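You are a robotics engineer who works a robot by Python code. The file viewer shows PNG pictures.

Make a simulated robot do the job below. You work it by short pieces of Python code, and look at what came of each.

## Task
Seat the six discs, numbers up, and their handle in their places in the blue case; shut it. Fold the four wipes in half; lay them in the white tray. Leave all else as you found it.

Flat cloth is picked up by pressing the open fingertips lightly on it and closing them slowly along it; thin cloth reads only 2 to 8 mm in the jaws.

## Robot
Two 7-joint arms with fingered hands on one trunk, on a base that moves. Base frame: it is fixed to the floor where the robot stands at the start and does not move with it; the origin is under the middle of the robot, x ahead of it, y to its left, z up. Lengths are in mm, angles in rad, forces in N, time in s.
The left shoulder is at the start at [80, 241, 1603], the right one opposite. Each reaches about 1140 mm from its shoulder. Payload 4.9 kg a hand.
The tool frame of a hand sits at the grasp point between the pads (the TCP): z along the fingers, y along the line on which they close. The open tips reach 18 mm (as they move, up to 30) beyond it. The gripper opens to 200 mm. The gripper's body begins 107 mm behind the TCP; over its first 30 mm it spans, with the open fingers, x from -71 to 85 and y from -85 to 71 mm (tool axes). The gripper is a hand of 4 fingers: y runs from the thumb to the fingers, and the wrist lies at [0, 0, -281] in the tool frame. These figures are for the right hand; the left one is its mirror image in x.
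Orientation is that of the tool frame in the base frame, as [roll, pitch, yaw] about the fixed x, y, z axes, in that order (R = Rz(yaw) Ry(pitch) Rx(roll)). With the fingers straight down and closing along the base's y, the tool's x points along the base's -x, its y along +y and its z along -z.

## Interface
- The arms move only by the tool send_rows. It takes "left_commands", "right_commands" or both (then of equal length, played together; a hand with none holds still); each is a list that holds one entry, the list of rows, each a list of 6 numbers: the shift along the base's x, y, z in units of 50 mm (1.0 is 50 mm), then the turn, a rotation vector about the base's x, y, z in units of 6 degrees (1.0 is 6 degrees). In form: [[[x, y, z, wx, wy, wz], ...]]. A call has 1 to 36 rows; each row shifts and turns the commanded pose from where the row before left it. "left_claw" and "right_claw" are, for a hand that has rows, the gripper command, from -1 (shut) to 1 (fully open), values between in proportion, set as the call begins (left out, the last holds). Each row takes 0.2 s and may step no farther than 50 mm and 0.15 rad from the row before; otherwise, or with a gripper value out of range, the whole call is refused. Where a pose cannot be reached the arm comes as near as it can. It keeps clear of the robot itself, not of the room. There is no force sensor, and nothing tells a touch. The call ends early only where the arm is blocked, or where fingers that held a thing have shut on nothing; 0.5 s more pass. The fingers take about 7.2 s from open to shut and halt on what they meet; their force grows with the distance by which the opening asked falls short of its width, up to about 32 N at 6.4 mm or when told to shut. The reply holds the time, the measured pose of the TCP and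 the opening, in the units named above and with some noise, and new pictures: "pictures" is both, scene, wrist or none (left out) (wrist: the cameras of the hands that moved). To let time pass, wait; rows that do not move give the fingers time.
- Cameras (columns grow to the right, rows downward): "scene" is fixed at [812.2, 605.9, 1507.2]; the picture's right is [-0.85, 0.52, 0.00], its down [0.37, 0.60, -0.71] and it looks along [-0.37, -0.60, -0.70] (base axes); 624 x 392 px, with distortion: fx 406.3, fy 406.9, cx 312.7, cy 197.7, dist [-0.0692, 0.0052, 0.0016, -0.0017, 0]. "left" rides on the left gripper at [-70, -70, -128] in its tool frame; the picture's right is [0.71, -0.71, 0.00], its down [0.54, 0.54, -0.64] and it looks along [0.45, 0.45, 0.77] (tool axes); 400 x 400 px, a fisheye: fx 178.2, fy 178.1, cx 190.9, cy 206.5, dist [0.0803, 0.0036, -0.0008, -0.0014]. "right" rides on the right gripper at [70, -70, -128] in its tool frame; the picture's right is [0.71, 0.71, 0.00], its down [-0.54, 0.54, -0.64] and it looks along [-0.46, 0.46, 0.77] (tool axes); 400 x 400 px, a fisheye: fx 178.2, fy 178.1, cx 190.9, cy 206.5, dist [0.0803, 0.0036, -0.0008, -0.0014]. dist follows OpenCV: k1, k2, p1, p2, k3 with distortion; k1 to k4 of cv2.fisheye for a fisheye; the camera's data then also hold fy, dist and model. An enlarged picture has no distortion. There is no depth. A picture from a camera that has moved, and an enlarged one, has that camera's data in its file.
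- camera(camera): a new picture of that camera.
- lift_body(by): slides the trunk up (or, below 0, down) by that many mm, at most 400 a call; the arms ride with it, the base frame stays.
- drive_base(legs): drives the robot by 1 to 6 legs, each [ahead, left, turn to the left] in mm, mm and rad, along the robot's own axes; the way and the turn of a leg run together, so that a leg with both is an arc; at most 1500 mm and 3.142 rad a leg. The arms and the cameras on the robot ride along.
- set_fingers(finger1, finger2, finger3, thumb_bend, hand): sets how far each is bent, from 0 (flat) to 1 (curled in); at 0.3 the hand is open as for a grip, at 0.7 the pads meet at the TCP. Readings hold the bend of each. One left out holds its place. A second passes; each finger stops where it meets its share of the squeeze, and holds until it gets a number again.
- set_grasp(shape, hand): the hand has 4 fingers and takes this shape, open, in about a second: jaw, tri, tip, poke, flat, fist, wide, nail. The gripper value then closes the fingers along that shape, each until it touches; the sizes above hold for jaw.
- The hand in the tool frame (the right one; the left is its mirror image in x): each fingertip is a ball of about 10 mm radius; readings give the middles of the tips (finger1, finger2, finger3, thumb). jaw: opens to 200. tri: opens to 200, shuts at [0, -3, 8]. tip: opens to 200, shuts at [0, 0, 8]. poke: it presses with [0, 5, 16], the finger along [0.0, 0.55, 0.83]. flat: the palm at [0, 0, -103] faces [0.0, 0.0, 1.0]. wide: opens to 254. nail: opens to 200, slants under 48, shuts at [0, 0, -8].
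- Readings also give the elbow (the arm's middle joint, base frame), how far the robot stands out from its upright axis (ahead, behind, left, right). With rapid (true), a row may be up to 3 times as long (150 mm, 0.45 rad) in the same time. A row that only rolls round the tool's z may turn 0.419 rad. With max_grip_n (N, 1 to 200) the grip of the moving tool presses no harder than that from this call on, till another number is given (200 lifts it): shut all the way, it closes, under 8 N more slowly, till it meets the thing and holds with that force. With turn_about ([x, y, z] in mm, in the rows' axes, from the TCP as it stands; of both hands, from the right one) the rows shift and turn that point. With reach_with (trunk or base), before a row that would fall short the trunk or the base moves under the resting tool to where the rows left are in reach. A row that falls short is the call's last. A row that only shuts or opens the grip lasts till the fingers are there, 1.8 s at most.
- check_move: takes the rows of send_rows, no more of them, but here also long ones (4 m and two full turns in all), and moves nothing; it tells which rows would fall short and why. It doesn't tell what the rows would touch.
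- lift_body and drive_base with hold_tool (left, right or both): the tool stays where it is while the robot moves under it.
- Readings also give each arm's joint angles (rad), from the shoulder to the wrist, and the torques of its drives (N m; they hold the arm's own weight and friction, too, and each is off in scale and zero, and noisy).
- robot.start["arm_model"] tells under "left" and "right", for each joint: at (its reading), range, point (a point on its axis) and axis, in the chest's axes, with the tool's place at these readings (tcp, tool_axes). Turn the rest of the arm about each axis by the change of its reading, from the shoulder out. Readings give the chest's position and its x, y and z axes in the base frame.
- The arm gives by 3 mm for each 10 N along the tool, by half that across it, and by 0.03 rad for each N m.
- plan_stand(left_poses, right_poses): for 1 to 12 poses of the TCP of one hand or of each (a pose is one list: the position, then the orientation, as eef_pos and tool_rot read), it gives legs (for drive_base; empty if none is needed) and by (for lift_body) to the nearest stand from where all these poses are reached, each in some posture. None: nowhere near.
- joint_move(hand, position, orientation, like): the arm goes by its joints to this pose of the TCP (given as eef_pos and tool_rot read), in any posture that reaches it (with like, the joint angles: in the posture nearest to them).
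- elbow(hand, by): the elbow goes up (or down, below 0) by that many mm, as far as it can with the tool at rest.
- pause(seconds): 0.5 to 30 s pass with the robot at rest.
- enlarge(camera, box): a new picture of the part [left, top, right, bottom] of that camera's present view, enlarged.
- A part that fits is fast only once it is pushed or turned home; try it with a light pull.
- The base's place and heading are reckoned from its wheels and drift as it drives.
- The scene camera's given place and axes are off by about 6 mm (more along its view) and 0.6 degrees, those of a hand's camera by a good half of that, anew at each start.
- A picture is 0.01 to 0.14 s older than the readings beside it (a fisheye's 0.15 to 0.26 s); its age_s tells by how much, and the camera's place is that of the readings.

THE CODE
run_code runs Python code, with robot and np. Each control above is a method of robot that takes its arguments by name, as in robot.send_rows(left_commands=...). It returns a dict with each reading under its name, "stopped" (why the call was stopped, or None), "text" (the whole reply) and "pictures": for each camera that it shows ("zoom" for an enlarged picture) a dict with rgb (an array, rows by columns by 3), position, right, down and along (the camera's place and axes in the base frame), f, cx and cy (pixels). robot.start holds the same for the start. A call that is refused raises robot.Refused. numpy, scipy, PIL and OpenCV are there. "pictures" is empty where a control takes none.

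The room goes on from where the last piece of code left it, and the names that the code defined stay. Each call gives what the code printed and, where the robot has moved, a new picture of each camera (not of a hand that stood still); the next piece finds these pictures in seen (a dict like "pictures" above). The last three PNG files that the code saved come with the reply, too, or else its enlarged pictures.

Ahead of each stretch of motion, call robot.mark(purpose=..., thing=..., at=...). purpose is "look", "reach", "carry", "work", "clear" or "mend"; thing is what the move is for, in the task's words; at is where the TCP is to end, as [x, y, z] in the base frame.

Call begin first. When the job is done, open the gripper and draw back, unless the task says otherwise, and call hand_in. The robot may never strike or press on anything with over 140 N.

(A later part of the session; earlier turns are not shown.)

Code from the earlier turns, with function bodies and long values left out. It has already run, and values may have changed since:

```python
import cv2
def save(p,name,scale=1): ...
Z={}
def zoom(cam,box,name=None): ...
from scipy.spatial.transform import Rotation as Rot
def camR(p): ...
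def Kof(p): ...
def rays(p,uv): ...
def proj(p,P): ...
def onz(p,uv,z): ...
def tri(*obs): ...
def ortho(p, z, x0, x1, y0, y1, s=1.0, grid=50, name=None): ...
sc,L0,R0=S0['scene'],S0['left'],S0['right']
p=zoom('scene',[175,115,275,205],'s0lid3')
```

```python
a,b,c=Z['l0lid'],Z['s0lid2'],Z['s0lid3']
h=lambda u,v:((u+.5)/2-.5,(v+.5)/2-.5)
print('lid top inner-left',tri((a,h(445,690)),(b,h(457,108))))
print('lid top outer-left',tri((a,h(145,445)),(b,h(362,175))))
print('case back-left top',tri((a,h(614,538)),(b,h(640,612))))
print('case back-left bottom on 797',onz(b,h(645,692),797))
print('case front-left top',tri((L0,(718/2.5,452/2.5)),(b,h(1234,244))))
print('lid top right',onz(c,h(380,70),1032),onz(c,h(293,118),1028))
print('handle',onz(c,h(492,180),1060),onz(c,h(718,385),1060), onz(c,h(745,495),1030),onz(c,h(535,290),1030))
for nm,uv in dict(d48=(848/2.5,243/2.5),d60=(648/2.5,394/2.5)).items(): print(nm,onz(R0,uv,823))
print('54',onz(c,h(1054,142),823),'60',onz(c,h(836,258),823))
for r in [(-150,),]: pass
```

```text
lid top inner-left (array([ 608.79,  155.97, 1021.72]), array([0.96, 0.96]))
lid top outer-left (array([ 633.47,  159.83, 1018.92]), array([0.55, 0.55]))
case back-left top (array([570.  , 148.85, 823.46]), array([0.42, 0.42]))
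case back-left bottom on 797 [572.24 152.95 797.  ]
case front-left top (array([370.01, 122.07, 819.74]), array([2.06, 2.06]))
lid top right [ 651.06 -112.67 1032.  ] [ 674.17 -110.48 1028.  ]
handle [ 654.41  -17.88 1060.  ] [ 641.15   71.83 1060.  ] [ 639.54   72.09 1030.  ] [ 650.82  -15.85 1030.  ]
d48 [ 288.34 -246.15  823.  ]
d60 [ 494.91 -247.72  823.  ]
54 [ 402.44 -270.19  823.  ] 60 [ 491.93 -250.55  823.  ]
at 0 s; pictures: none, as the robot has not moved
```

```python
from scipy.spatial.transform import Slerp
RD=Rot.from_matrix(np.diag([-1.,1,-1]))
def Rz(d): return Rot.from_euler('z',d,degrees=True)
def ori(psi,tilt=0,tdir=0):
    # fingers down, yawed by psi; tilt: the fingers point toward azimuth tdir by 'tilt' degrees
    ax=np.array([np.sin(np.radians(tdir)),-np.cos(np.radians(tdir)),0])
    return Rot.from_rotvec(ax*np.radians(tilt))*Rz(psi)*RD
last=dict(robot.start)
def meas(h,r=None):
    r=r or last
    return np.array(r[h+'_eef_pos'],float),Rot.from_euler('xyz',r[h+'_tool_rot'])
CMD={h:meas(h) for h in('left','right')}
def dense(start,wps,blend=40):
    P=[np.asarray(start[0],float)]+[np.asarray(w[0],float) for w in wps]
    Rs=[start[1]]
    for w in wps: Rs.append(w[1] if (len(w)>1 and w[1] is not None) else Rs[-1])
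    B=[0]+[(w[2] if len(w)>2 else blend) for w in wps]
    n=len(P)-1; pts=[];us=[]
    L=[np.linalg.norm(P[i+1]-P[i]) for i in range(n)]
    def lin(u):
        i=min(int(u),n-1); return P[i]+(u-i)*(P[i+1]-P[i])
    U=np.linspace(0,n,200*n+1); pts=np.array([lin(u) for u in U])
    for i in range(1,n):
        if B[i]<=0 or L[i-1]<1e-6 or L[i]<1e-6: continue
        a=min(B[i]/L[i-1],0.95 if i==1 else .5); b=min(B[i]/L[i],0.95 if i==n-1 else .5)
        m=(U>=i-a)&(U<=i+b); t=((U[m]-(i-a))/(a+b))[:,None]
        pts[m]=(1-t)**2*lin(i-a)+2*t*(1-t)*P[i]+t**2*lin(i+b)
    rs=Slerp(np.arange(n+1),Rot.concatenate(Rs))(U)
    return pts,rs
def cost(pts,rs,v,w):
    d=np.linalg.norm(np.diff(pts,axis=0),axis=1); a=(rs[1:]*rs[:-1].inv()).magnitude()
    return np.r_[0,np.cumsum(np.maximum(np.maximum(d/v,a/w),1e-9))]
def ease(N,ramp=2.0):
    t=(np.arange(N)+.5); vel=np.minimum(1,np.minimum(t+.3,N-t+.3)/(ramp+.3)); s=np.cumsum(vel); return s/s[-1],vel.sum()
def nrows(c,ramp=2.0):
    N=1
    while ease(N,ramp)[1]<c: N+=1
    return N
def sample(pts,rs,c,N,ramp=2.0):
    s=ease(N,ramp)[0]*c[-1]; u=np.interp(s,c,np.arange(len(c)))
    P=np.stack([np.interp(u,np.arange(len(c)),pts[:,k]) for k in range(3)],1)
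    Rr=Slerp(np.arange(len(c)),rs)(np.clip(u,0,len(c)-1))
    return [(P[i],Rr[i]) for i in range(N)]
def torows(start,poses):
    rows=[];p,R=start
    for q,Q in poses:
        rows.append([float(x) for x in np.r_[(q-p)/50,(Q*R.inv()).as_rotvec()/np.radians(6)]]); p,R=q,Q
    return rows
def plan(left=None,right=None,v=44,w=0.135,N=None,blend=40,ramp=2.0):
    D={}
    for h,wps in(('left',left),('right',right)):
        if wps is None: continue
        pts,rs=dense(CMD[h],wps,blend); D[h]=(pts,rs,cost(pts,rs,v,w))
    n=max(nrows(d[2][-1],ramp) for d in D.values()); n=max(n,N or 0)
    return {h:sample(*d,n,ramp) for h,d in D.items()}
def claw(wd): return float(np.clip(wd/100-1,-1,1))
def show(r,hs=('left','right')):
    print('t',r['time_s'],'stopped',r['stopped'])
    for h in hs:
        p,R=meas(h,r); print(' ',h,p,'err',p-CMD[h][0],'rot err',np.degrees((R*CMD[h][1].inv()).as_rotvec()),'w',r[h+'_grip_width'])
def run(PL,lw=None,rw=None,hold=0,quiet=False,**kw):
    global last
    n=len(next(iter(PL.values())))
    PL={h:list(p)+[p[-1]]*hold for h,p in PL.items()}; n+=hold
    for s in range(0,n,36):
        a={}
        for h,p in PL.items():
            a[h+'_commands']=[torows(CMD[h],p[s:s+36])]
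            wd=lw if h=='left' else rw
            if wd is not None and s==0: a[h+'_claw']=claw(wd)
        r=robot.send_rows(**a,**kw); last=r
        for h,p in PL.items(): CMD[h]=p[s:s+36][-1]
        if r['stopped']:
            print('STOPPED',r['text'])
            for h in PL: CMD[h]=meas(h,r)
            break
    if not quiet: show(r,PL.keys())
    return r
def check(PL):
    a={}
    for h,p in PL.items():
        if len(p)>36: p=[p[int(i)] for i in np.linspace(0,len(p)-1,36)]
        a[h+'_commands']=[torows(CMD[h],p)]
    r=robot.check_move(**a); print(r['text'])
def stay(*hs,n=1): return {h:[CMD[h]]*n for h in hs}
# hand model for clearance checks: spheres (centre in tool frame, radius)
def handspheres(h,wd):
    S=[]; r=wd/2+10
    for d in([1,0],[0,1],[-1,0],[0,-1]):
        d=np.array(d,float); tip=np.r_[d*r,14]; kn=np.r_[d*(0.6*r+42),-45]; base=np.r_[d*58,-112]
        for t in np.linspace(0,1,5): S.append((tip+t*(kn-tip),10+5*t)); S.append((kn+t*(base-kn),15))
    S+= [(np.array([0,0,-135.]),75),(np.array([0,0,-200.]),45),(np.array([0,0,-281.]),55)]
    S.append((np.array([70 if h=='right' else -70,-70,-138.]),26))
    return np.array([s[0] for s in S]),np.array([s[1] for s in S])
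CA=np.radians(7.3); EX=np.array([np.cos(CA),np.sin(CA),0]); EY=np.array([-np.sin(CA),np.cos(CA),0]); EZ=np.array([0,0,1.])
HINGE=np.array([589.,5,823]); LIDANG=101
def boxdist(P,c,axes,half):
    q=np.abs((P-c)@np.array(axes).T)-half
    return np.linalg.norm(np.maximum(q,0),axis=1)+np.minimum(q.max(1),0)
def lidclear(h,poses,wd,ang=None):
    a=np.radians(LIDANG if ang is None else ang); u=-EX*np.cos(a)+EZ*np.sin(a); nrm=EX*np.sin(a)+EZ*np.cos(a)
    C,rad=handspheres(h,wd); out=[]
    for p,R in poses:
        P=R.apply(C)+p
        d1=boxdist(P,HINGE+u*102+nrm*13,[u,EY,nrm],np.array([102,148,13]))-rad
        d2=boxdist(P,HINGE+u*218+nrm*13,[u,EY,nrm],np.array([16,52,7]))-rad
        out.append(min(d1.min(),d2.min()))
    return np.round(out).astype(int)
PL=plan(left=[((470,190,965),ori(-25),60),((291,141,900),ori(-128))],right=[((520,-290,985),ori(-18),60),((494,-248,900),ori(-38))],N=24)
print(len(PL['left'])); print(lidclear('left',PL['left'],200),lidclear('left',PL['left'],100)); print(lidclear('right',PL['right'],200),lidclear('right',PL['right'],100))
check(PL)
```

```text
24
[ 28  15   2   1  30  46  58  72  86 100 104  99  96  96  98 104 112 123 136 150 165 180 193 199] [ 28  21  20  38  64  77  88  99 110 122 120 121 124 128 134 141 150 160 172 184 197 211 222 228]
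[139 134 127 121 115 109 103  98  94  89  85  82  78  75  72  69  66  64  61  58  56  53  52  51] [170 164 158 151 145 139 134 129 125 120 117 113 110 107 104 101  98  96  94  91  89  87  85  85]
every row is in reach
left fingertips at the last pose, as now bent (base frame): [[222.0, 54.0, 893.0], [376.0, 73.0, 893.0], [357.0, 227.0, 893.0], [203.0, 208.0, 893.0]]
right fingertips at the last pose, as now bent (base frame): [[407.0, -182.0, 892.0], [560.0, -163.0, 892.0], [579.0, -316.0, 892.0], [425.0, -336.0, 892.0]]
at 0 s; pictures: scene
```

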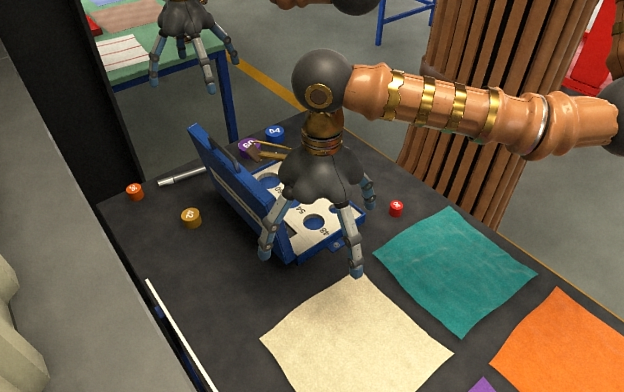

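```python
PL=plan(left=[((440,212,965),ori(-12),60),((291,141,900),ori(-128))],right=[((520,-290,985),ori(-18),60),((494,-248,900),ori(-38))],N=24)
lc=lidclear('left',PL['left'],200); print(len(PL['left']),lc)
if lc.min()>20:
    robot.mark(purpose='reach',thing='disc 30 (left hand) and disc 60 (right hand)',at=[494,-248,900])
    r=run(PL,lw=60,rw=90)
    print(r['text'])
```

```text
24 [ 31  27  30  43  53  61  72  85  99 114 130 132 126 121 119 120 125 132 142 155 168 182 194 199]
t 5.9 stopped None
  left [290.  139.8 900.3] err [-1.  -1.2  0.3] rot err [-0.08  0.18 -0.09] w 59.3
  right [ 493.1 -249.7  900.4] err [-0.9 -1.7  0.4] rot err [-0.16  0.13 -0.02] w 88.9
time_s: 5.9
left_eef_pos: [290.0, 139.8, 900.3]
left_tool_rot: [-3.14, 0.003, 0.906]
left_grip_width: 59.3
left_shape: jaw
left_bend: [0.58, 0.58, 0.58, 0.58]
left_fingertips: [[-39.4, -0.1, 7.6], [-0.4, 40.3, 8.3], [40.0, 0.0, 7.4], [0.3, -39.5, 7.1]]
left_joint angles: [0.899, 1.045, -2.555, 2.157, 0.531, -1.241, 1.07]
left_joint torques: [0.47, 21.11, 5.47, 11.73, 0.05, -0.06, 0.07]
left_elbow: [328.0, 516.0, 1350.0]
right_eef_pos: [493.1, -249.7, 900.4]
right_tool_rot: [-3.138, 0.0, 2.478]
right_grip_width: 88.9
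right_shape: jaw
right_bend: [0.52, 0.52, 0.52, 0.52]
right_fingertips: [[53.9, 0.3, 7.6], [-0.3, 54.3, 7.9], [-53.4, 0.2, 8.2], [-0.1, -55.1, 7.8]]
right_joint angles: [-1.182, 0.897, 2.126, 1.84, -0.75, -1.335, -1.868]
right_joint torques: [0.85, 21.57, -11.66, 7.03, 0.23, -0.06, 0.4]
right_elbow: [240.0, 56.0, 1307.0]
left joints allow a turn about the tool's z of: [4.014, -2.269]
right joints allow a turn about the tool's z of: [5.411, -1.745]
trunk travel left (down, up): [-621.0, 219.0]
robot x, y, heading: [0.9, 0.2, 0.001]
stands out: [580.0, 300.0, 600.0, 350.0]
chest position: [5.0, 2.3, 1603.3]
chest axes: [[1.0, 0.0, -0.0032], [0.0, 1.0, -0.0014], [0.0032, 0.0014, 1.0]]
at 6 s; pictures: scene, right, left
```

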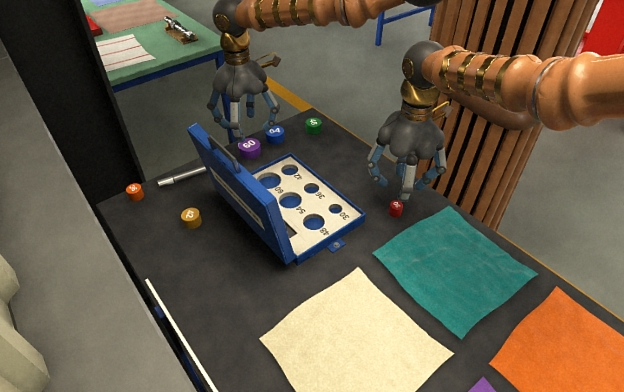

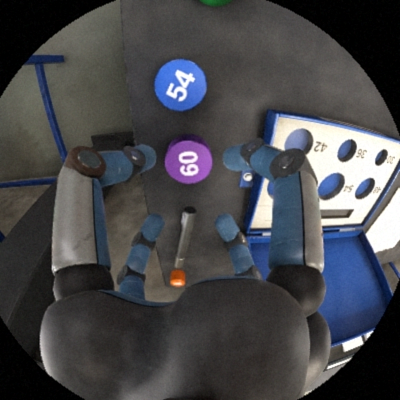

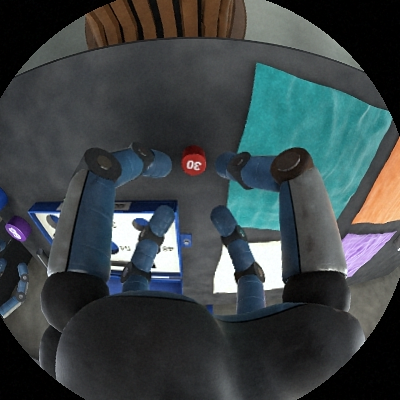

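```python
def cam(c):
    return robot.camera(camera=c)['pictures'][c]
def zoomat(c,pts,name=None,margin=4,base=None):
    p=base or cam(c); uv=proj(p,pts); H,W=p['rgb'].shape[:2]
    lo=uv.min(0)-margin; hi=uv.max(0)+margin
    box=[int(max(0,lo[0])),int(max(0,lo[1])),int(min(W,hi[0]+1)),int(min(H,hi[1]+1))]
    z=zoom(c,box,name); z['cam']=c
    if c!='scene': z['tool']=meas(c)
    return z
def circ(c,r,n=48):
    t=np.linspace(0,2*np.pi,n,endpoint=False); return np.asarray(c,float)+np.c_[r*np.cos(t),r*np.sin(t),0*t]
PK={48:(484,74),54:(495,-16),60:(506,-106),30:(418,66),36:(429,-25),42:(440,-115)}
allp=np.vstack([circ([*v,820],k/2+3) for k,v in PK.items()])
F1={c:cam(c) for c in('scene','left','right')}
z=zoomat('scene',allp,'s1case'); save(z,'a.png',2)
z=zoomat('right',allp,'r1case'); save(z,'b.png',2)
z=zoomat('left',allp,'l1case'); save(z,'c.png',2)
```

```text
at 6 s; pictures: a.png, b.png, c.png
```

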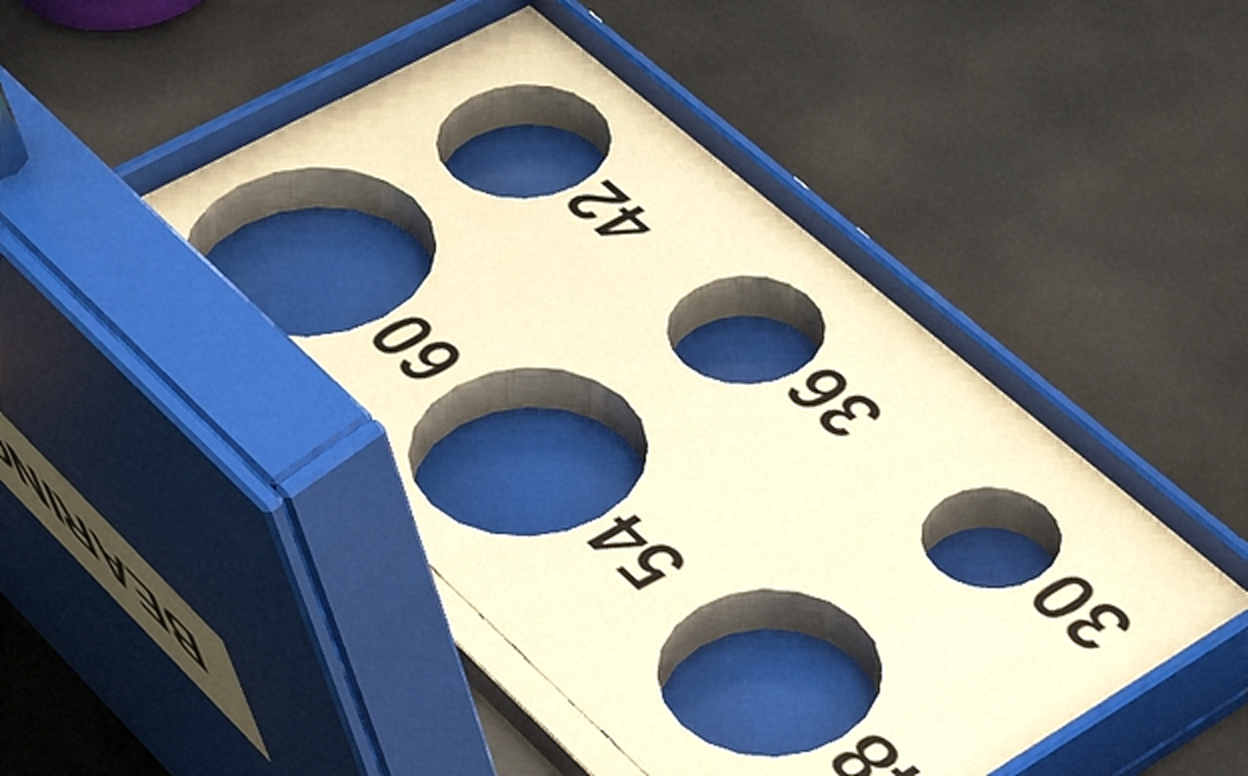

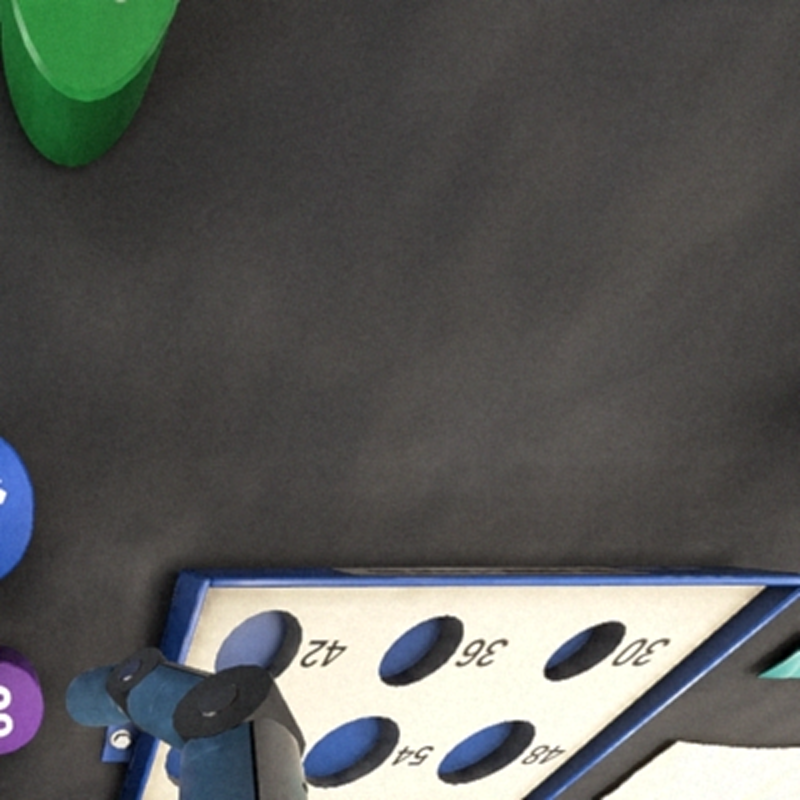

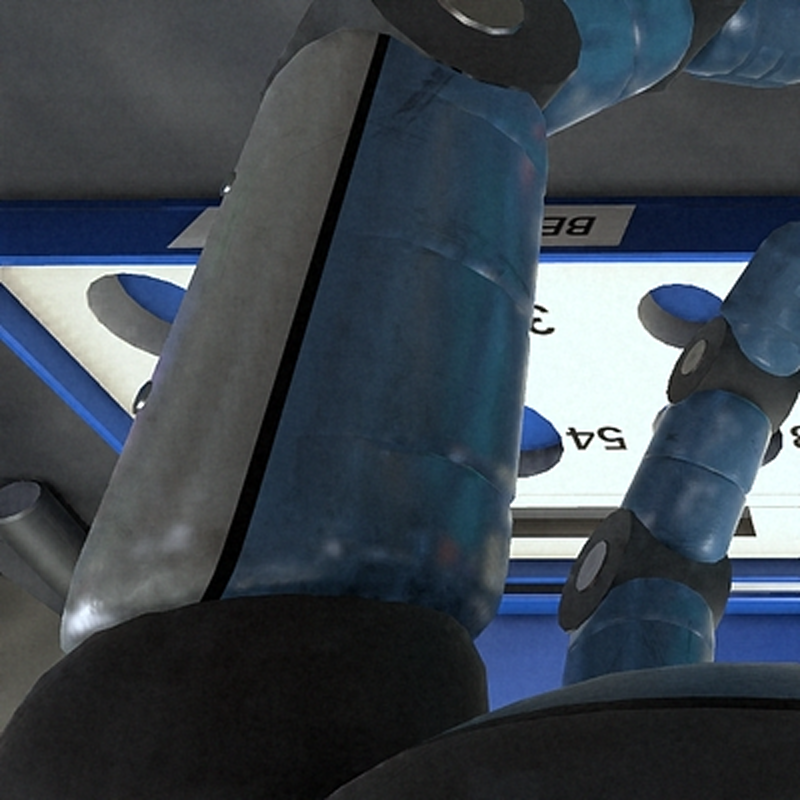

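```python
DS={30:(291,141),36:(812,-243),42:(721,-83),48:(288,-247),54:(400,-268),60:(494,-248)}
def discpts(k): return np.vstack([circ([*DS[k],z],k/2+8) for z in(795,828)])
zoomat('scene',discpts(30),'s1d30'); zoomat('scene',np.vstack([discpts(k) for k in(48,54,60)]),'s1d');
zoomat('left',discpts(30),'l1d30'); zoomat('right',discpts(60),'r1d60'); zoomat('right',discpts(54),'r1d54')
zoomat('right',np.vstack([discpts(36),[[590,-238,800],[750,-238,800]]]),'r1handle')
from scipy.ndimage import map_coordinates, gaussian_filter1d
def samp(p,P):
    uv=proj(p,P.reshape(-1,3)); im=p['rgb'].astype(float)
    v=np.stack([map_coordinates(im[...,k],[uv[:,1],uv[:,0]],order=1,mode='constant',cval=np.nan) for k in range(3)],1)
    return v.reshape(*P.shape[:-1],3)
def fitc(xy):
    A=np.c_[2*xy,np.ones(len(xy))]; s=np.linalg.lstsq(A,(xy**2).sum(1),rcond=None)[0]
    return s[:2],np.sqrt(s[2]+s[:2]@s[:2])
def rim(p,c,r,z,mode='pocket',rng=6,tol=0.35,n=120,arc=None,rtol=1.5):
    c=np.array(c[:2],float); rng_=np.random.default_rng(0)
    for it,g in enumerate((rng,2.0)):
        t=np.linspace(0,2*np.pi,n,endpoint=False)
        if arc: t=np.radians(np.linspace(*arc,n))
        rr=np.arange(r-g,r+g,0.1); D=np.c_[np.cos(t),np.sin(t)]
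        XY=c+D[:,None]*rr[None,:,None]; P=np.concatenate([XY,np.full((*XY.shape[:2],1),z)],2)
        v=samp(p,P); gr=gaussian_filter1d(v,2.5,axis=1,order=1,mode='nearest')
        s=gr.sum(2) if mode=='pocket' else (-gr.sum(2) if mode=='disc' else np.linalg.norm(gr,axis=2))
        ok=~np.isnan(s).any(1); s=np.nan_to_num(s); j=s.argmax(1); st=s.max(1)
        ok&=(st>(3 if mode=='pocket' else 0.6))&(j>1)&(j<len(rr)-2)
        xy=XY[np.arange(n),j][ok]
        if len(xy)<12: return None
        best=None
        for k in range(600):
            cc,r2=fitc(xy[rng_.choice(len(xy),3,replace=False)])
            if not abs(r2-r)<rtol: continue
            m=np.abs(np.linalg.norm(xy-cc,axis=1)-r2)<tol
            if best is None or m.sum()>best.sum(): best=m
        if best is None or best.sum()<12: return None
        c,r2=fitc(xy[best])
    xy=xy[best]; return dict(c=c,r=r2,uv=proj(p,np.c_[xy,np.full(len(xy),z)]),n=len(xy))
OBS=[]
def draw(names,fn):
    ims=[]
    for nm in names:
        im=cv2.resize(Z[nm]['rgb'].astype(np.uint8),None,fx=1.5,fy=1.5,interpolation=cv2.INTER_CUBIC)
        for o in OBS:
            if o[0]==nm:
                for u,v in o[2]: cv2.circle(im,(int((u+.5)*1.5),int((v+.5)*1.5)),1,(255,0,0),-1)
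        ims.append(np.pad(im,((0,600-im.shape[0]),(0,0),(0,0))))
    save(np.hstack(ims),fn)
for nm in('l0case2','l0wipes','s1case','r1case','l1case'):
    for k,c in PK.items():
        c0=np.array(c)+((4,8) if nm[0]=='s' else (0,0))
        o=rim(Z[nm],c0,k/2+1,820,rng=8)
        if o and o['n']>35: print(nm,k,o['c'],round(o['r']*2,1),o['n']); OBS.append((nm,('p',k),o['uv']))
for nm,ks in dict(s1d30=[30],s1d=[48,54,60],s0handle=[36,42],r0handle=[36,42],l1d30=[30],r1d60=[60],r1d54=[54],l0wipes=[30],r0=[48,60],r1handle=[36]).items():
    for k in ks:
        o=rim(Z[nm],DS[k],k/2,823,mode='disc',rng=9)
        if o and o['n']>35: print(nm,'d',k,o['c'],round(o['r']*2,1),o['n']); OBS.append((nm,('d',k),o['uv']))
draw(['l0case2','r1case','l1case'],'a.png'); draw(['l1d30','r1d60','r1d54'],'b.png'); draw(['s1d','r1handle'],'c.png')
```

```text
l0case2 48 [483.44  74.36] 50.5 82
l0case2 54 [494.91 -15.94] 56.6 109
l0case2 60 [ 506.36 -106.23] 62.7 117
l0case2 30 [417.44  65.76] 32.4 57
l0case2 36 [428.81 -24.39] 38.6 111
l0case2 42 [ 440.3  -114.72] 44.7 119
l0wipes 48 [483.51  74.5 ] 50.3 79
l0wipes 54 [494.98 -15.38] 55.8 41
l0wipes 30 [417.65  66.11] 31.8 51
s1case 48 [488.45  82.76] 49.6 120
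s1case 54 [500.18  -5.72] 55.5 120
s1case 60 [511.91 -94.16] 61.5 90
s1case 30 [423.68  74.33] 31.9 120
s1case 36 [435.39 -14.1 ] 37.9 120
s1case 42 [ 447.13 -102.55] 43.8 120
r1case 48 [486.74  68.05] 48.3 82
r1case 54 [497.7  -18.89] 54.1 80
r1case 30 [422.83  59.81] 31.0 99
r1case 36 [433.86 -27.15] 37.0 105
r1case 42 [ 445.03 -114.16] 43.1 78
l1case 48 [482.18  77.78] 50.6 46
l1case 54 [493.64 -11.55] 55.2 42
l1case 30 [415.97  69.16] 32.4 80
l1case 42 [ 439.07 -111.38] 44.3 63
s1d30 d 30 [296.05 142.9 ] 29.9 115
s1d d 48 [ 284.76 -249.24] 48.1 115
s1d d 54 [ 402.81 -270.35] 53.9 93
s1d d 60 [ 492.39 -250.98] 60.0 103
s0handle d 36 [ 812.79 -242.26] 36.2 116
s0handle d 42 [720.86 -83.24] 41.9 117
r0handle d 36 [ 818.17 -237.74] 36.5 101
r0handle d 42 [726.46 -77.59] 42.7 94
l1d30 d 30 [293.56 143.8 ] 31.2 100
r1d60 d 60 [ 494.9 -252.5] 60.4 115
r1d54 d 54 [ 404.3  -271.82] 54.4 106
l0wipes d 30 [287.27 139.69] 27.1 62
r0 d 48 [ 286.75 -245.65] 48.7 51
r0 d 60 [ 495.69 -248.32] 59.3 55
r1handle d 36 [ 820.6  -244.06] 37.5 93
at 6 s; pictures: a.png, b.png, c.png
```

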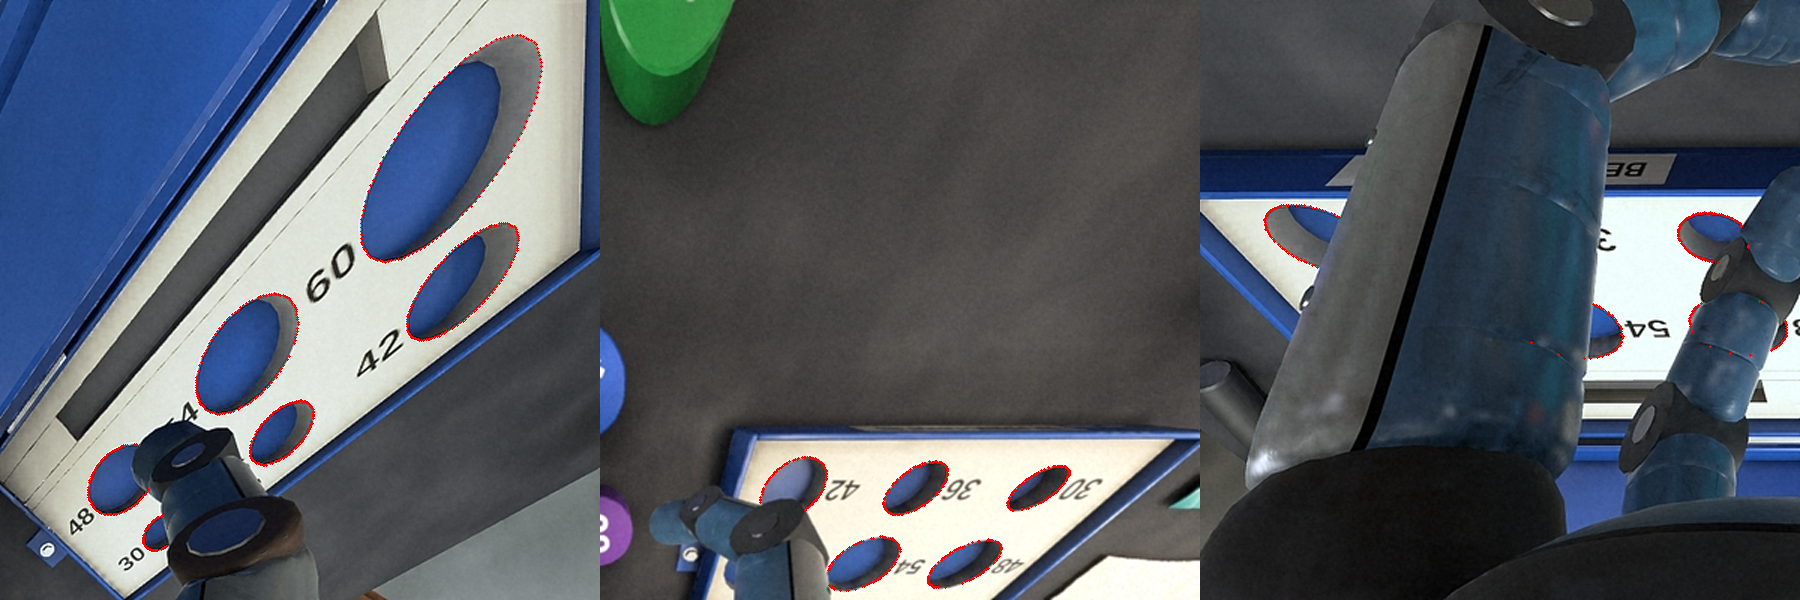

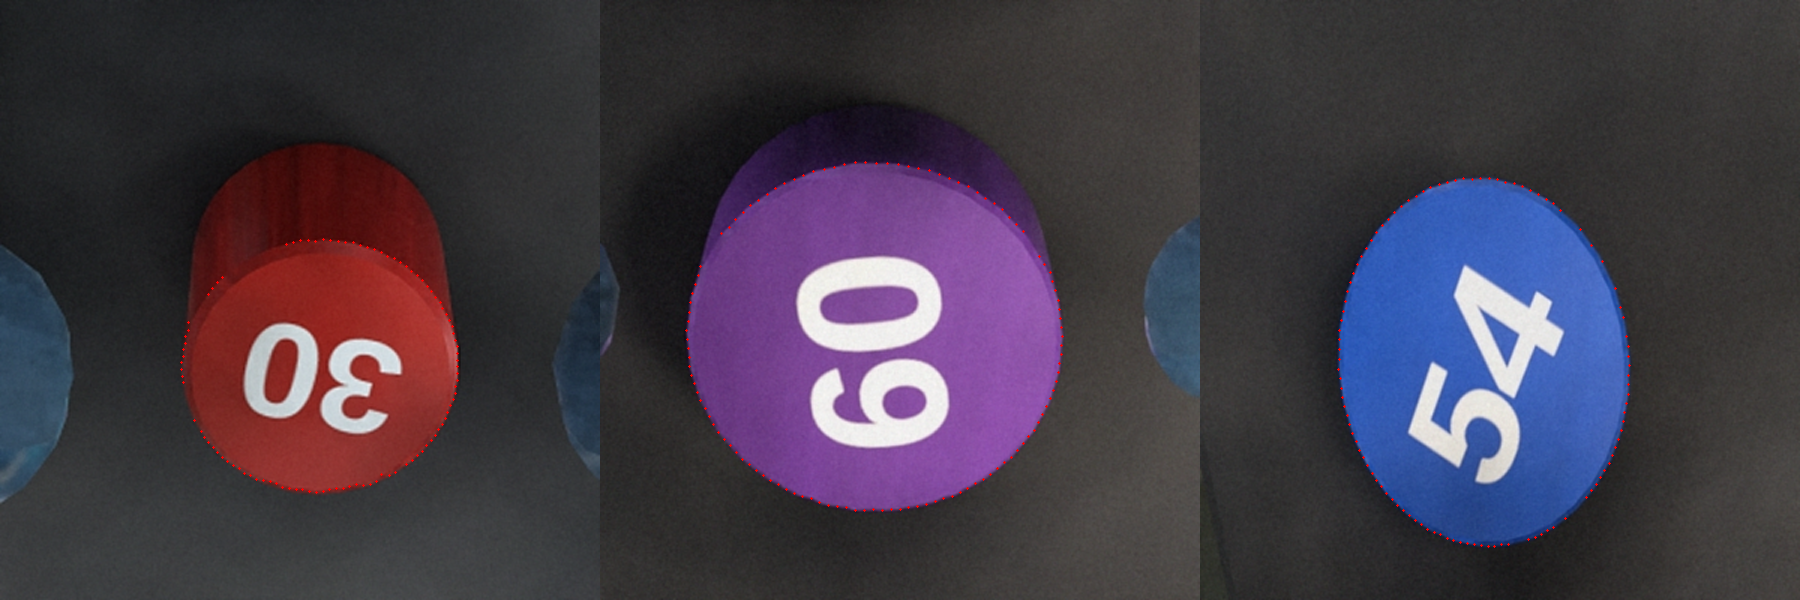

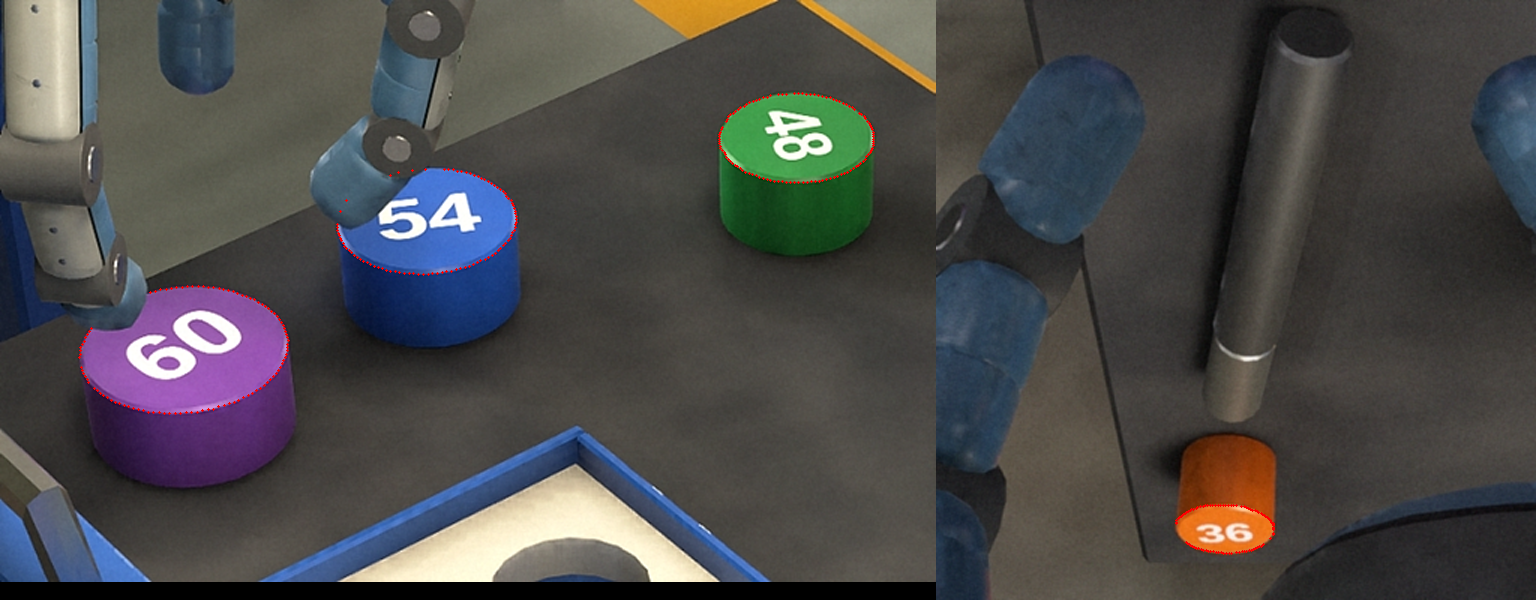

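```python
from scipy.optimize import least_squares
for k,v in Z.items():
    if 'cam' not in v: v['cam']={'s':'scene','l':'left','r':'right'}[k[0]]
OBS=[o for o in OBS if not(o[0]=='l0wipes' and o[1]==('d',30)) and not (o[0]=='l0wipes' and o[1]==('p',54))]
def corr(p,x):
    M=camR(p); U,_,Vt=np.linalg.svd(M); M=U@Vt
    q=dict(p); q['position']=np.asarray(p['position'])+x[:3]@M
    M2=Rot.from_rotvec(np.radians(x[3:6])).as_matrix().T@M
    q['right'],q['down'],q['along']=M2; return q
def pocket(cs,k):
    i={48:(1,1),54:(1,0),60:(1,-1),30:(0,1),36:(0,0),42:(0,-1)}[k]
    a=np.radians(cs[2]); ex=np.array([np.cos(a),np.sin(a)]); ey=np.array([-np.sin(a),np.cos(a)])
    return np.r_[cs[:2]+ex*i[0]*cs[5]+ey*i[1]*cs[4],cs[3]]
def posekey(nm): return nm[:2] if nm[0]!='s' else None
CAL={}
def bundle(verbose=True):
    pk=sorted({posekey(o[0]) for o in OBS}-{None}); dk=sorted({o[1][1] for o in OBS if o[1][0] in 'db'})
    x0=np.r_[np.zeros(18),[431,-22,7.2,819,90.5,66.5,1.0],[822,797,804],np.array([DS[k] for k in dk],float).ravel(),np.zeros(6*len(pk))]
    io=28+2*len(dk)
    def res(x,rep=False):
        out=[]; cs=x[18:25]
        for nm,(ty,k),uv in OBS:
            p=Z[nm]; ci=['scene','left','right'].index(p['cam']); e=x[6*ci:6*ci+6].copy()
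            if posekey(nm): j=io+6*pk.index(posekey(nm)); e=e+x[j:j+6]
            q=corr(p,e)
            if ty=='p': c=pocket(cs,k); r=k/2+cs[6]
            elif ty=='f': c=pocket(cs,k); c[2]=x[27]; r=k/2+cs[6]
            else: j=28+2*dk.index(k); c=np.r_[x[j:j+2],x[25] if ty=='d' else x[26]]; r=k/2
            P=onz(q,uv,c[2]); d=np.linalg.norm(P[:,:2]-c[:2],axis=1)-r
            if ty in'pd': d=d-0.7*np.clip(d.mean(),-.3,.3)
            if rep: print(nm,ty,k,'rms %.2f'%np.sqrt((d**2).mean()),end='; ')
            out.append(d/0.2/np.sqrt(len(d)/6))
        out.append(x[:6]/[5,5,8,.5,.5,.5]); out+= [x[6:12]/[2.5,2.5,2.5,.3,.3,.3],x[12:18]/[2.5,2.5,2.5,.3,.3,.3]]
        out.append(x[io:]/np.tile([.5,.5,.5,.07,.07,.07],len(pk))); out.append((x[25:28]-x0[25:28])/30)
        return np.concatenate(out)
    s=least_squares(res,x0,loss='soft_l1',f_scale=1.5); x=s.x
    sd=np.sqrt(np.diag(np.linalg.inv(s.jac.T@s.jac)))
    for i,c in enumerate(['scene','left','right']): CAL[c]=x[6*i:6*i+6]; print(c,CAL[c],'sd',sd[6*i:6*i+6])
    CAL['case']=x[18:25]; print('case',x[18:25],sd[18:25]); print('disc top, table, floor',x[25:28],sd[25:28])
    for i,k in enumerate(dk): CAL[k]=x[28+2*i:30+2*i]; print('disc',k,CAL[k],end='; ')
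    print()
    for i,k in enumerate(pk): print(k,x[io+6*i:io+6*i+6])
    if verbose: res(x,True)
    print(); print({k:pocket(x[18:25],k) for k in PK})
    return x
x=bundle()
def C(p,c=None):
    return corr(p,CAL[c or p['cam']])
```

```text
scene [ 1.35 -1.96 -2.62  0.1   0.04 -0.17] sd [1.5  1.76 2.03 0.04 0.1  0.08]
left [-1.15 -0.46  5.75 -0.14  0.08 -0.22] sd [0.63 1.5  1.85 0.08 0.1  0.11]
right [ 1.04  0.   -4.24  0.24  0.25 -0.24] sd [0.96 1.58 2.01 0.06 0.1  0.1 ]
case [429.57 -19.75   7.61 817.77  90.09  66.01   1.02] [0.63 0.52 0.12 2.3  0.14 0.12 0.07]
disc top, table, floor [827.17 797.   804.  ] [ 2.3 30.  30. ]
disc 30 [293.04 142.54]; disc 36 [ 811.01 -240.09]; disc 42 [718.89 -81.7 ]; disc 48 [ 282.28 -249.83]; disc 54 [ 400.84 -270.69]; disc 60 [ 490.68 -251.06]; 
l0 [-0.13  0.19 -0.17 -0.02  0.05 -0.04]
l1 [ 0.08 -0.21  0.32  0.02 -0.04  0.03]
r0 [ 0.15 -0.09 -0.47  0.01 -0.08  0.01]
r1 [-0.11  0.09  0.31 -0.    0.11 -0.02]
l0case2 p 48 rms 0.16; l0case2 p 54 rms 0.17; l0case2 p 60 rms 0.15; l0case2 p 30 rms 0.19; l0case2 p 36 rms 0.19; l0case2 p 42 rms 0.15; l0wipes p 48 rms 0.19; l0wipes p 30 rms 0.22; s1case p 48 rms 0.12; s1case p 54 rms 0.14; s1case p 60 rms 0.14; s1case p 30 rms 0.13; s1case p 36 rms 0.12; s1case p 42 rms 0.13; r1case p 48 rms 0.24; r1case p 54 rms 0.25; r1case p 30 rms 0.21; r1case p 36 rms 0.19; r1case p 42 rms 0.21; l1case p 48 rms 0.20; l1case p 54 rms 0.30; l1case p 30 rms 0.15; l1case p 42 rms 0.17; s1d30 d 30 rms 0.11; s1d d 48 rms 0.26; s1d d 54 rms 0.15; s1d d 60 rms 0.29; s0handle d 36 rms 0.15; s0handle d 42 rms 0.15; r0handle d 36 rms 0.18; r0handle d 42 rms 0.17; l1d30 d 30 rms 0.14; r1d60 d 60 rms 0.16; r1d54 d 54 rms 0.08; r0 d 48 rms 0.30; r0 d 60 rms 0.51; r1handle d 36 rms 0.24; 
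{48: array([483.06,  78.29, 817.77]), 54: array([495.  , -11.  , 817.77]), 60: array([ 506.93, -100.3 ,  817.77]), 30: array([417.63,  69.54, 817.77]), 36: array([429.57, -19.75, 817.77]), 42: array([ 441.51, -109.04,  817.77])}
at 6 s; pictures: none, as the robot has not moved
```

```python
def scanz(nm,c,r,zs,toward=True,half=50):
    p=C(Z[nm]); a=np.degrees(np.arctan2(*(p['position'][:2]-np.array(c[:2]))[::-1]))+(0 if toward else 180)
    t=np.radians(np.linspace(a-half,a+half,60))
    P=np.stack([np.c_[c[0]+r*np.cos(t),c[1]+r*np.sin(t),np.full(60,z)] for z in zs])
    v=samp(p,P); g=np.linalg.norm(np.nanmean(gaussian_filter1d(v,2,axis=0,order=1,mode='nearest'),1),axis=1)
    return zs[g.argmax()]
zs=np.arange(785,812,.1)
for nm,k in(('s1d30',30),('s1d',48),('s1d',54),('s1d',60),('s0handle',36),('s0handle',42),('r0handle',42),('l1d30',30),('r1d60',60)):
    print(nm,k,scanz(nm,CAL[k],k/2,zs))
for nm,k in(('s1case',48),('s1case',54),('s1case',30),('l0case2',60),('l0case2',42)):
    print('floor',nm,k,scanz(nm,pocket(CAL['case'],k),k/2+1,zs,False))
# fingertip overlay to check the camera height on the hand
ims=[]
for h in('left','right'):
    p0,R=meas(h); T=R.apply(np.array(last[h+'_fingertips']))+p0
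    z=zoomat(h,np.vstack([T+[0,0,15],T-[0,0,15],T+[15,15,0],T-[15,15,0],T+[15,-15,0],T-[15,-15,0]]),h[0]+'1tips')
    im=cv2.resize(z['rgb'].astype(np.uint8),None,fx=2,fy=2,interpolation=cv2.INTER_CUBIC); q=C(z)
    for t in T:
        d=t-q['position']; d/=np.linalg.norm(d); a=np.cross(d,[0,0,1]); a/=np.linalg.norm(a); b=np.cross(d,a)
        for u,v in proj(q,[t+10*(a*np.cos(s)+b*np.sin(s)) for s in np.linspace(0,6.28,40)]): cv2.circle(im,(int(u*2+1),int(v*2+1)),1,(255,255,0),-1)
    ims.append(im)
save(np.hstack(ims),'a.png')
```

```text
s1d30 30 800.1000000000034
s1d 48 800.3000000000035
s1d 54 800.1000000000034
s1d 60 799.8000000000034
s0handle 36 800.2000000000035
s0handle 42 800.3000000000035
r0handle 42 800.3000000000035
l1d30 30 800.9000000000036
r1d60 60 799.6000000000033
floor s1case 48 804.4000000000044
floor s1case 54 804.4000000000044
floor s1case 30 804.6000000000045
floor l0case2 60 804.0000000000043
floor l0case2 42 804.1000000000043
at 6 s; pictures: a.png
```

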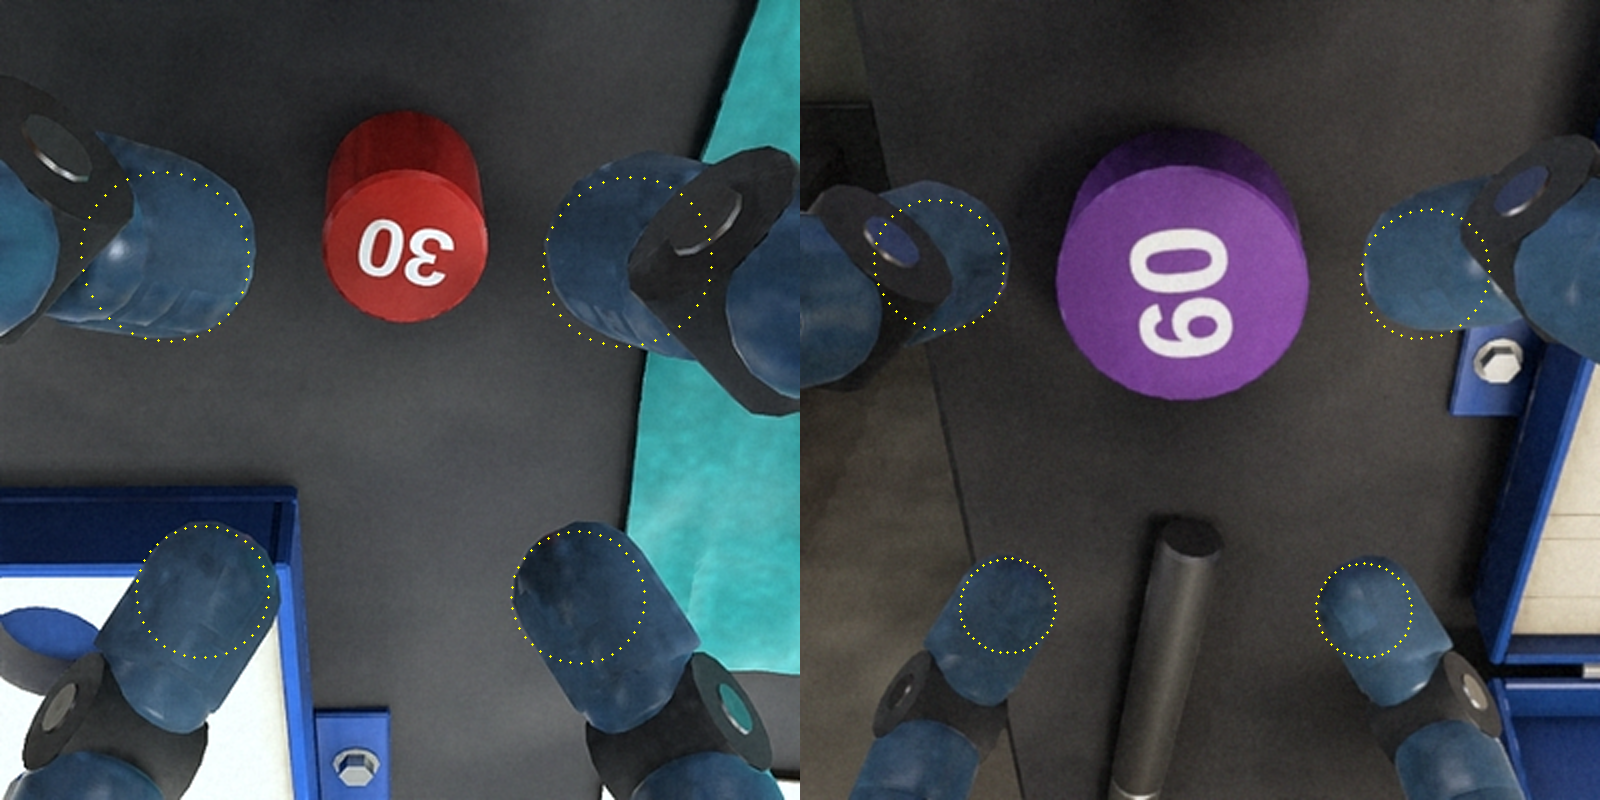

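```python
def sync(*hs):
    for h in hs or('left','right'): CMD[h]=meas(h)
sync()
OL,OR_=ori(-127.4),ori(-37.4)
robot.mark(purpose='reach',thing='disc 30 (left hand) and disc 60 (right hand)',at=[*CAL[60],831])
PL=plan(left=[((*CAL[30],831),OL)],right=[((*CAL[60],831),OR_)],v=25)
r=run(PL,lw=46,rw=76)
r=run(stay('left','right'),lw=0,rw=0,max_grip_n=15)
print(r['left_fingertips'],r['right_fingertips'])
```

```text
t 7.7 stopped None
  left [293.4 141.  855.7] err [ 0.36 -1.54 24.7 ] rot err [-0.1   0.34 -0.17] w 46.4
  right [ 490.6 -250.4  838.3] err [-0.08  0.66  7.3 ] rot err [-0.1  -0.28 -0.11] w 76.0
t 9.8 stopped None
  left [293.4 141.1 855.7] err [ 0.36 -1.44 24.7 ] rot err [-0.1   0.34 -0.17] w 0.0
  right [ 490.6 -250.3  838.1] err [-0.08  0.76  7.1 ] rot err [-0.1  -0.28 -0.11] w 55.9
[[-11.3, 1.6, 10.5], [-0.2, 12.3, 10.0], [11.5, 1.2, 10.3], [0.2, -11.1, 10.5]] [[35.5, 0.0, 8.2], [-0.7, 36.5, 7.5], [-37.3, -0.3, 7.6], [0.2, -36.1, 8.1]]
at 10 s; pictures: scene, right, left
```

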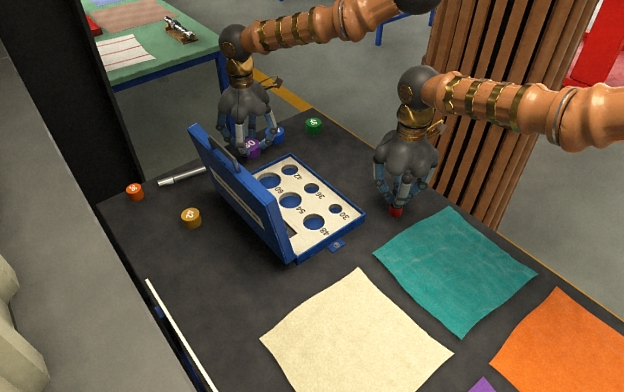

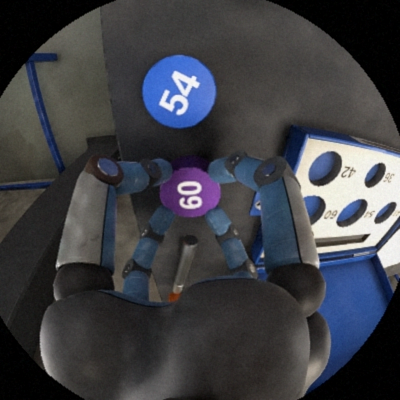

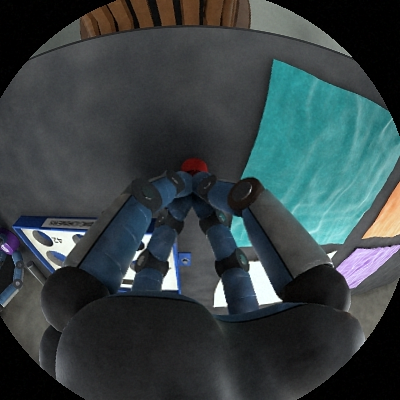

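```python
print(r['text'])
sync()
check(plan(left=[((*CAL[30],831),OL)],v=25))
check(plan(right=[((*CAL[60],831),OR_)],v=25))
```

```text
time_s: 9.8
left_eef_pos: [293.4, 141.1, 855.7]
left_tool_rot: [-3.138, 0.005, 0.915]
left_grip_width: 0.0
left_shape: jaw
left_bend: [0.68, 0.68, 0.68, 0.7]
left_fingertips: [[-11.3, 1.6, 10.5], [-0.2, 12.3, 10.0], [11.5, 1.2, 10.3], [0.2, -11.1, 10.5]]
left_joint angles: [1.096, 0.894, -2.562, 2.04, 0.466, -1.267, 0.852]
left_joint torques: [0.35, 17.82, 5.1, 12.21, 0.08, -0.05, 0.04]
left_elbow: [249.0, 521.0, 1296.0]
right_eef_pos: [490.6, -250.3, 838.1]
right_tool_rot: [3.14, 0.005, 2.487]
right_grip_width: 55.9
right_shape: jaw
right_bend: [0.59, 0.59, 0.59, 0.59]
right_fingertips: [[35.5, 0.0, 8.2], [-0.7, 36.5, 7.5], [-37.3, -0.3, 7.6], [0.2, -36.1, 8.1]]
right_joint angles: [-1.168, 0.831, 2.168, 1.696, -0.696, -1.232, -1.84]
right_joint torques: [0.71, 20.44, -11.62, 7.9, 0.07, 0.11, 0.4]
right_elbow: [235.0, 35.0, 1285.0]
left joints allow a turn about the tool's z of: [3.84, -2.269]
right joints allow a turn about the tool's z of: [5.411, -1.745]
trunk travel left (down, up): [-621.0, 219.0]
robot x, y, heading: [0.9, 0.2, 0.001]
stands out: [570.0, 300.0, 600.0, 350.0]
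chest position: [4.8, 2.3, 1603.4]
chest axes: [[1.0, 0.0, -0.003], [0.0, 1.0, -0.0014], [0.003, 0.0014, 1.0]]
left hand would fall short: row 2 (row 2: joint 3 at its end (1 is at the shoulder); short by 14.0 mm and 0.0 rad; another posture of the arm reaches the last pose; with reach_with the robot looks for a place from which the rows are in reach)
left fingertips at the last pose, as now bent (base frame): [[287.0, 134.0, 821.0], [303.0, 135.0, 821.0], [300.0, 150.0, 821.0], [285.0, 149.0, 821.0]]
every row is in reach
right fingertips at the last pose, as now bent (base frame): [[462.0, -229.0, 823.0], [513.0, -221.0, 824.0], [520.0, -273.0, 823.0], [469.0, -279.0, 823.0]]
at 10 s; pictures: scene
```

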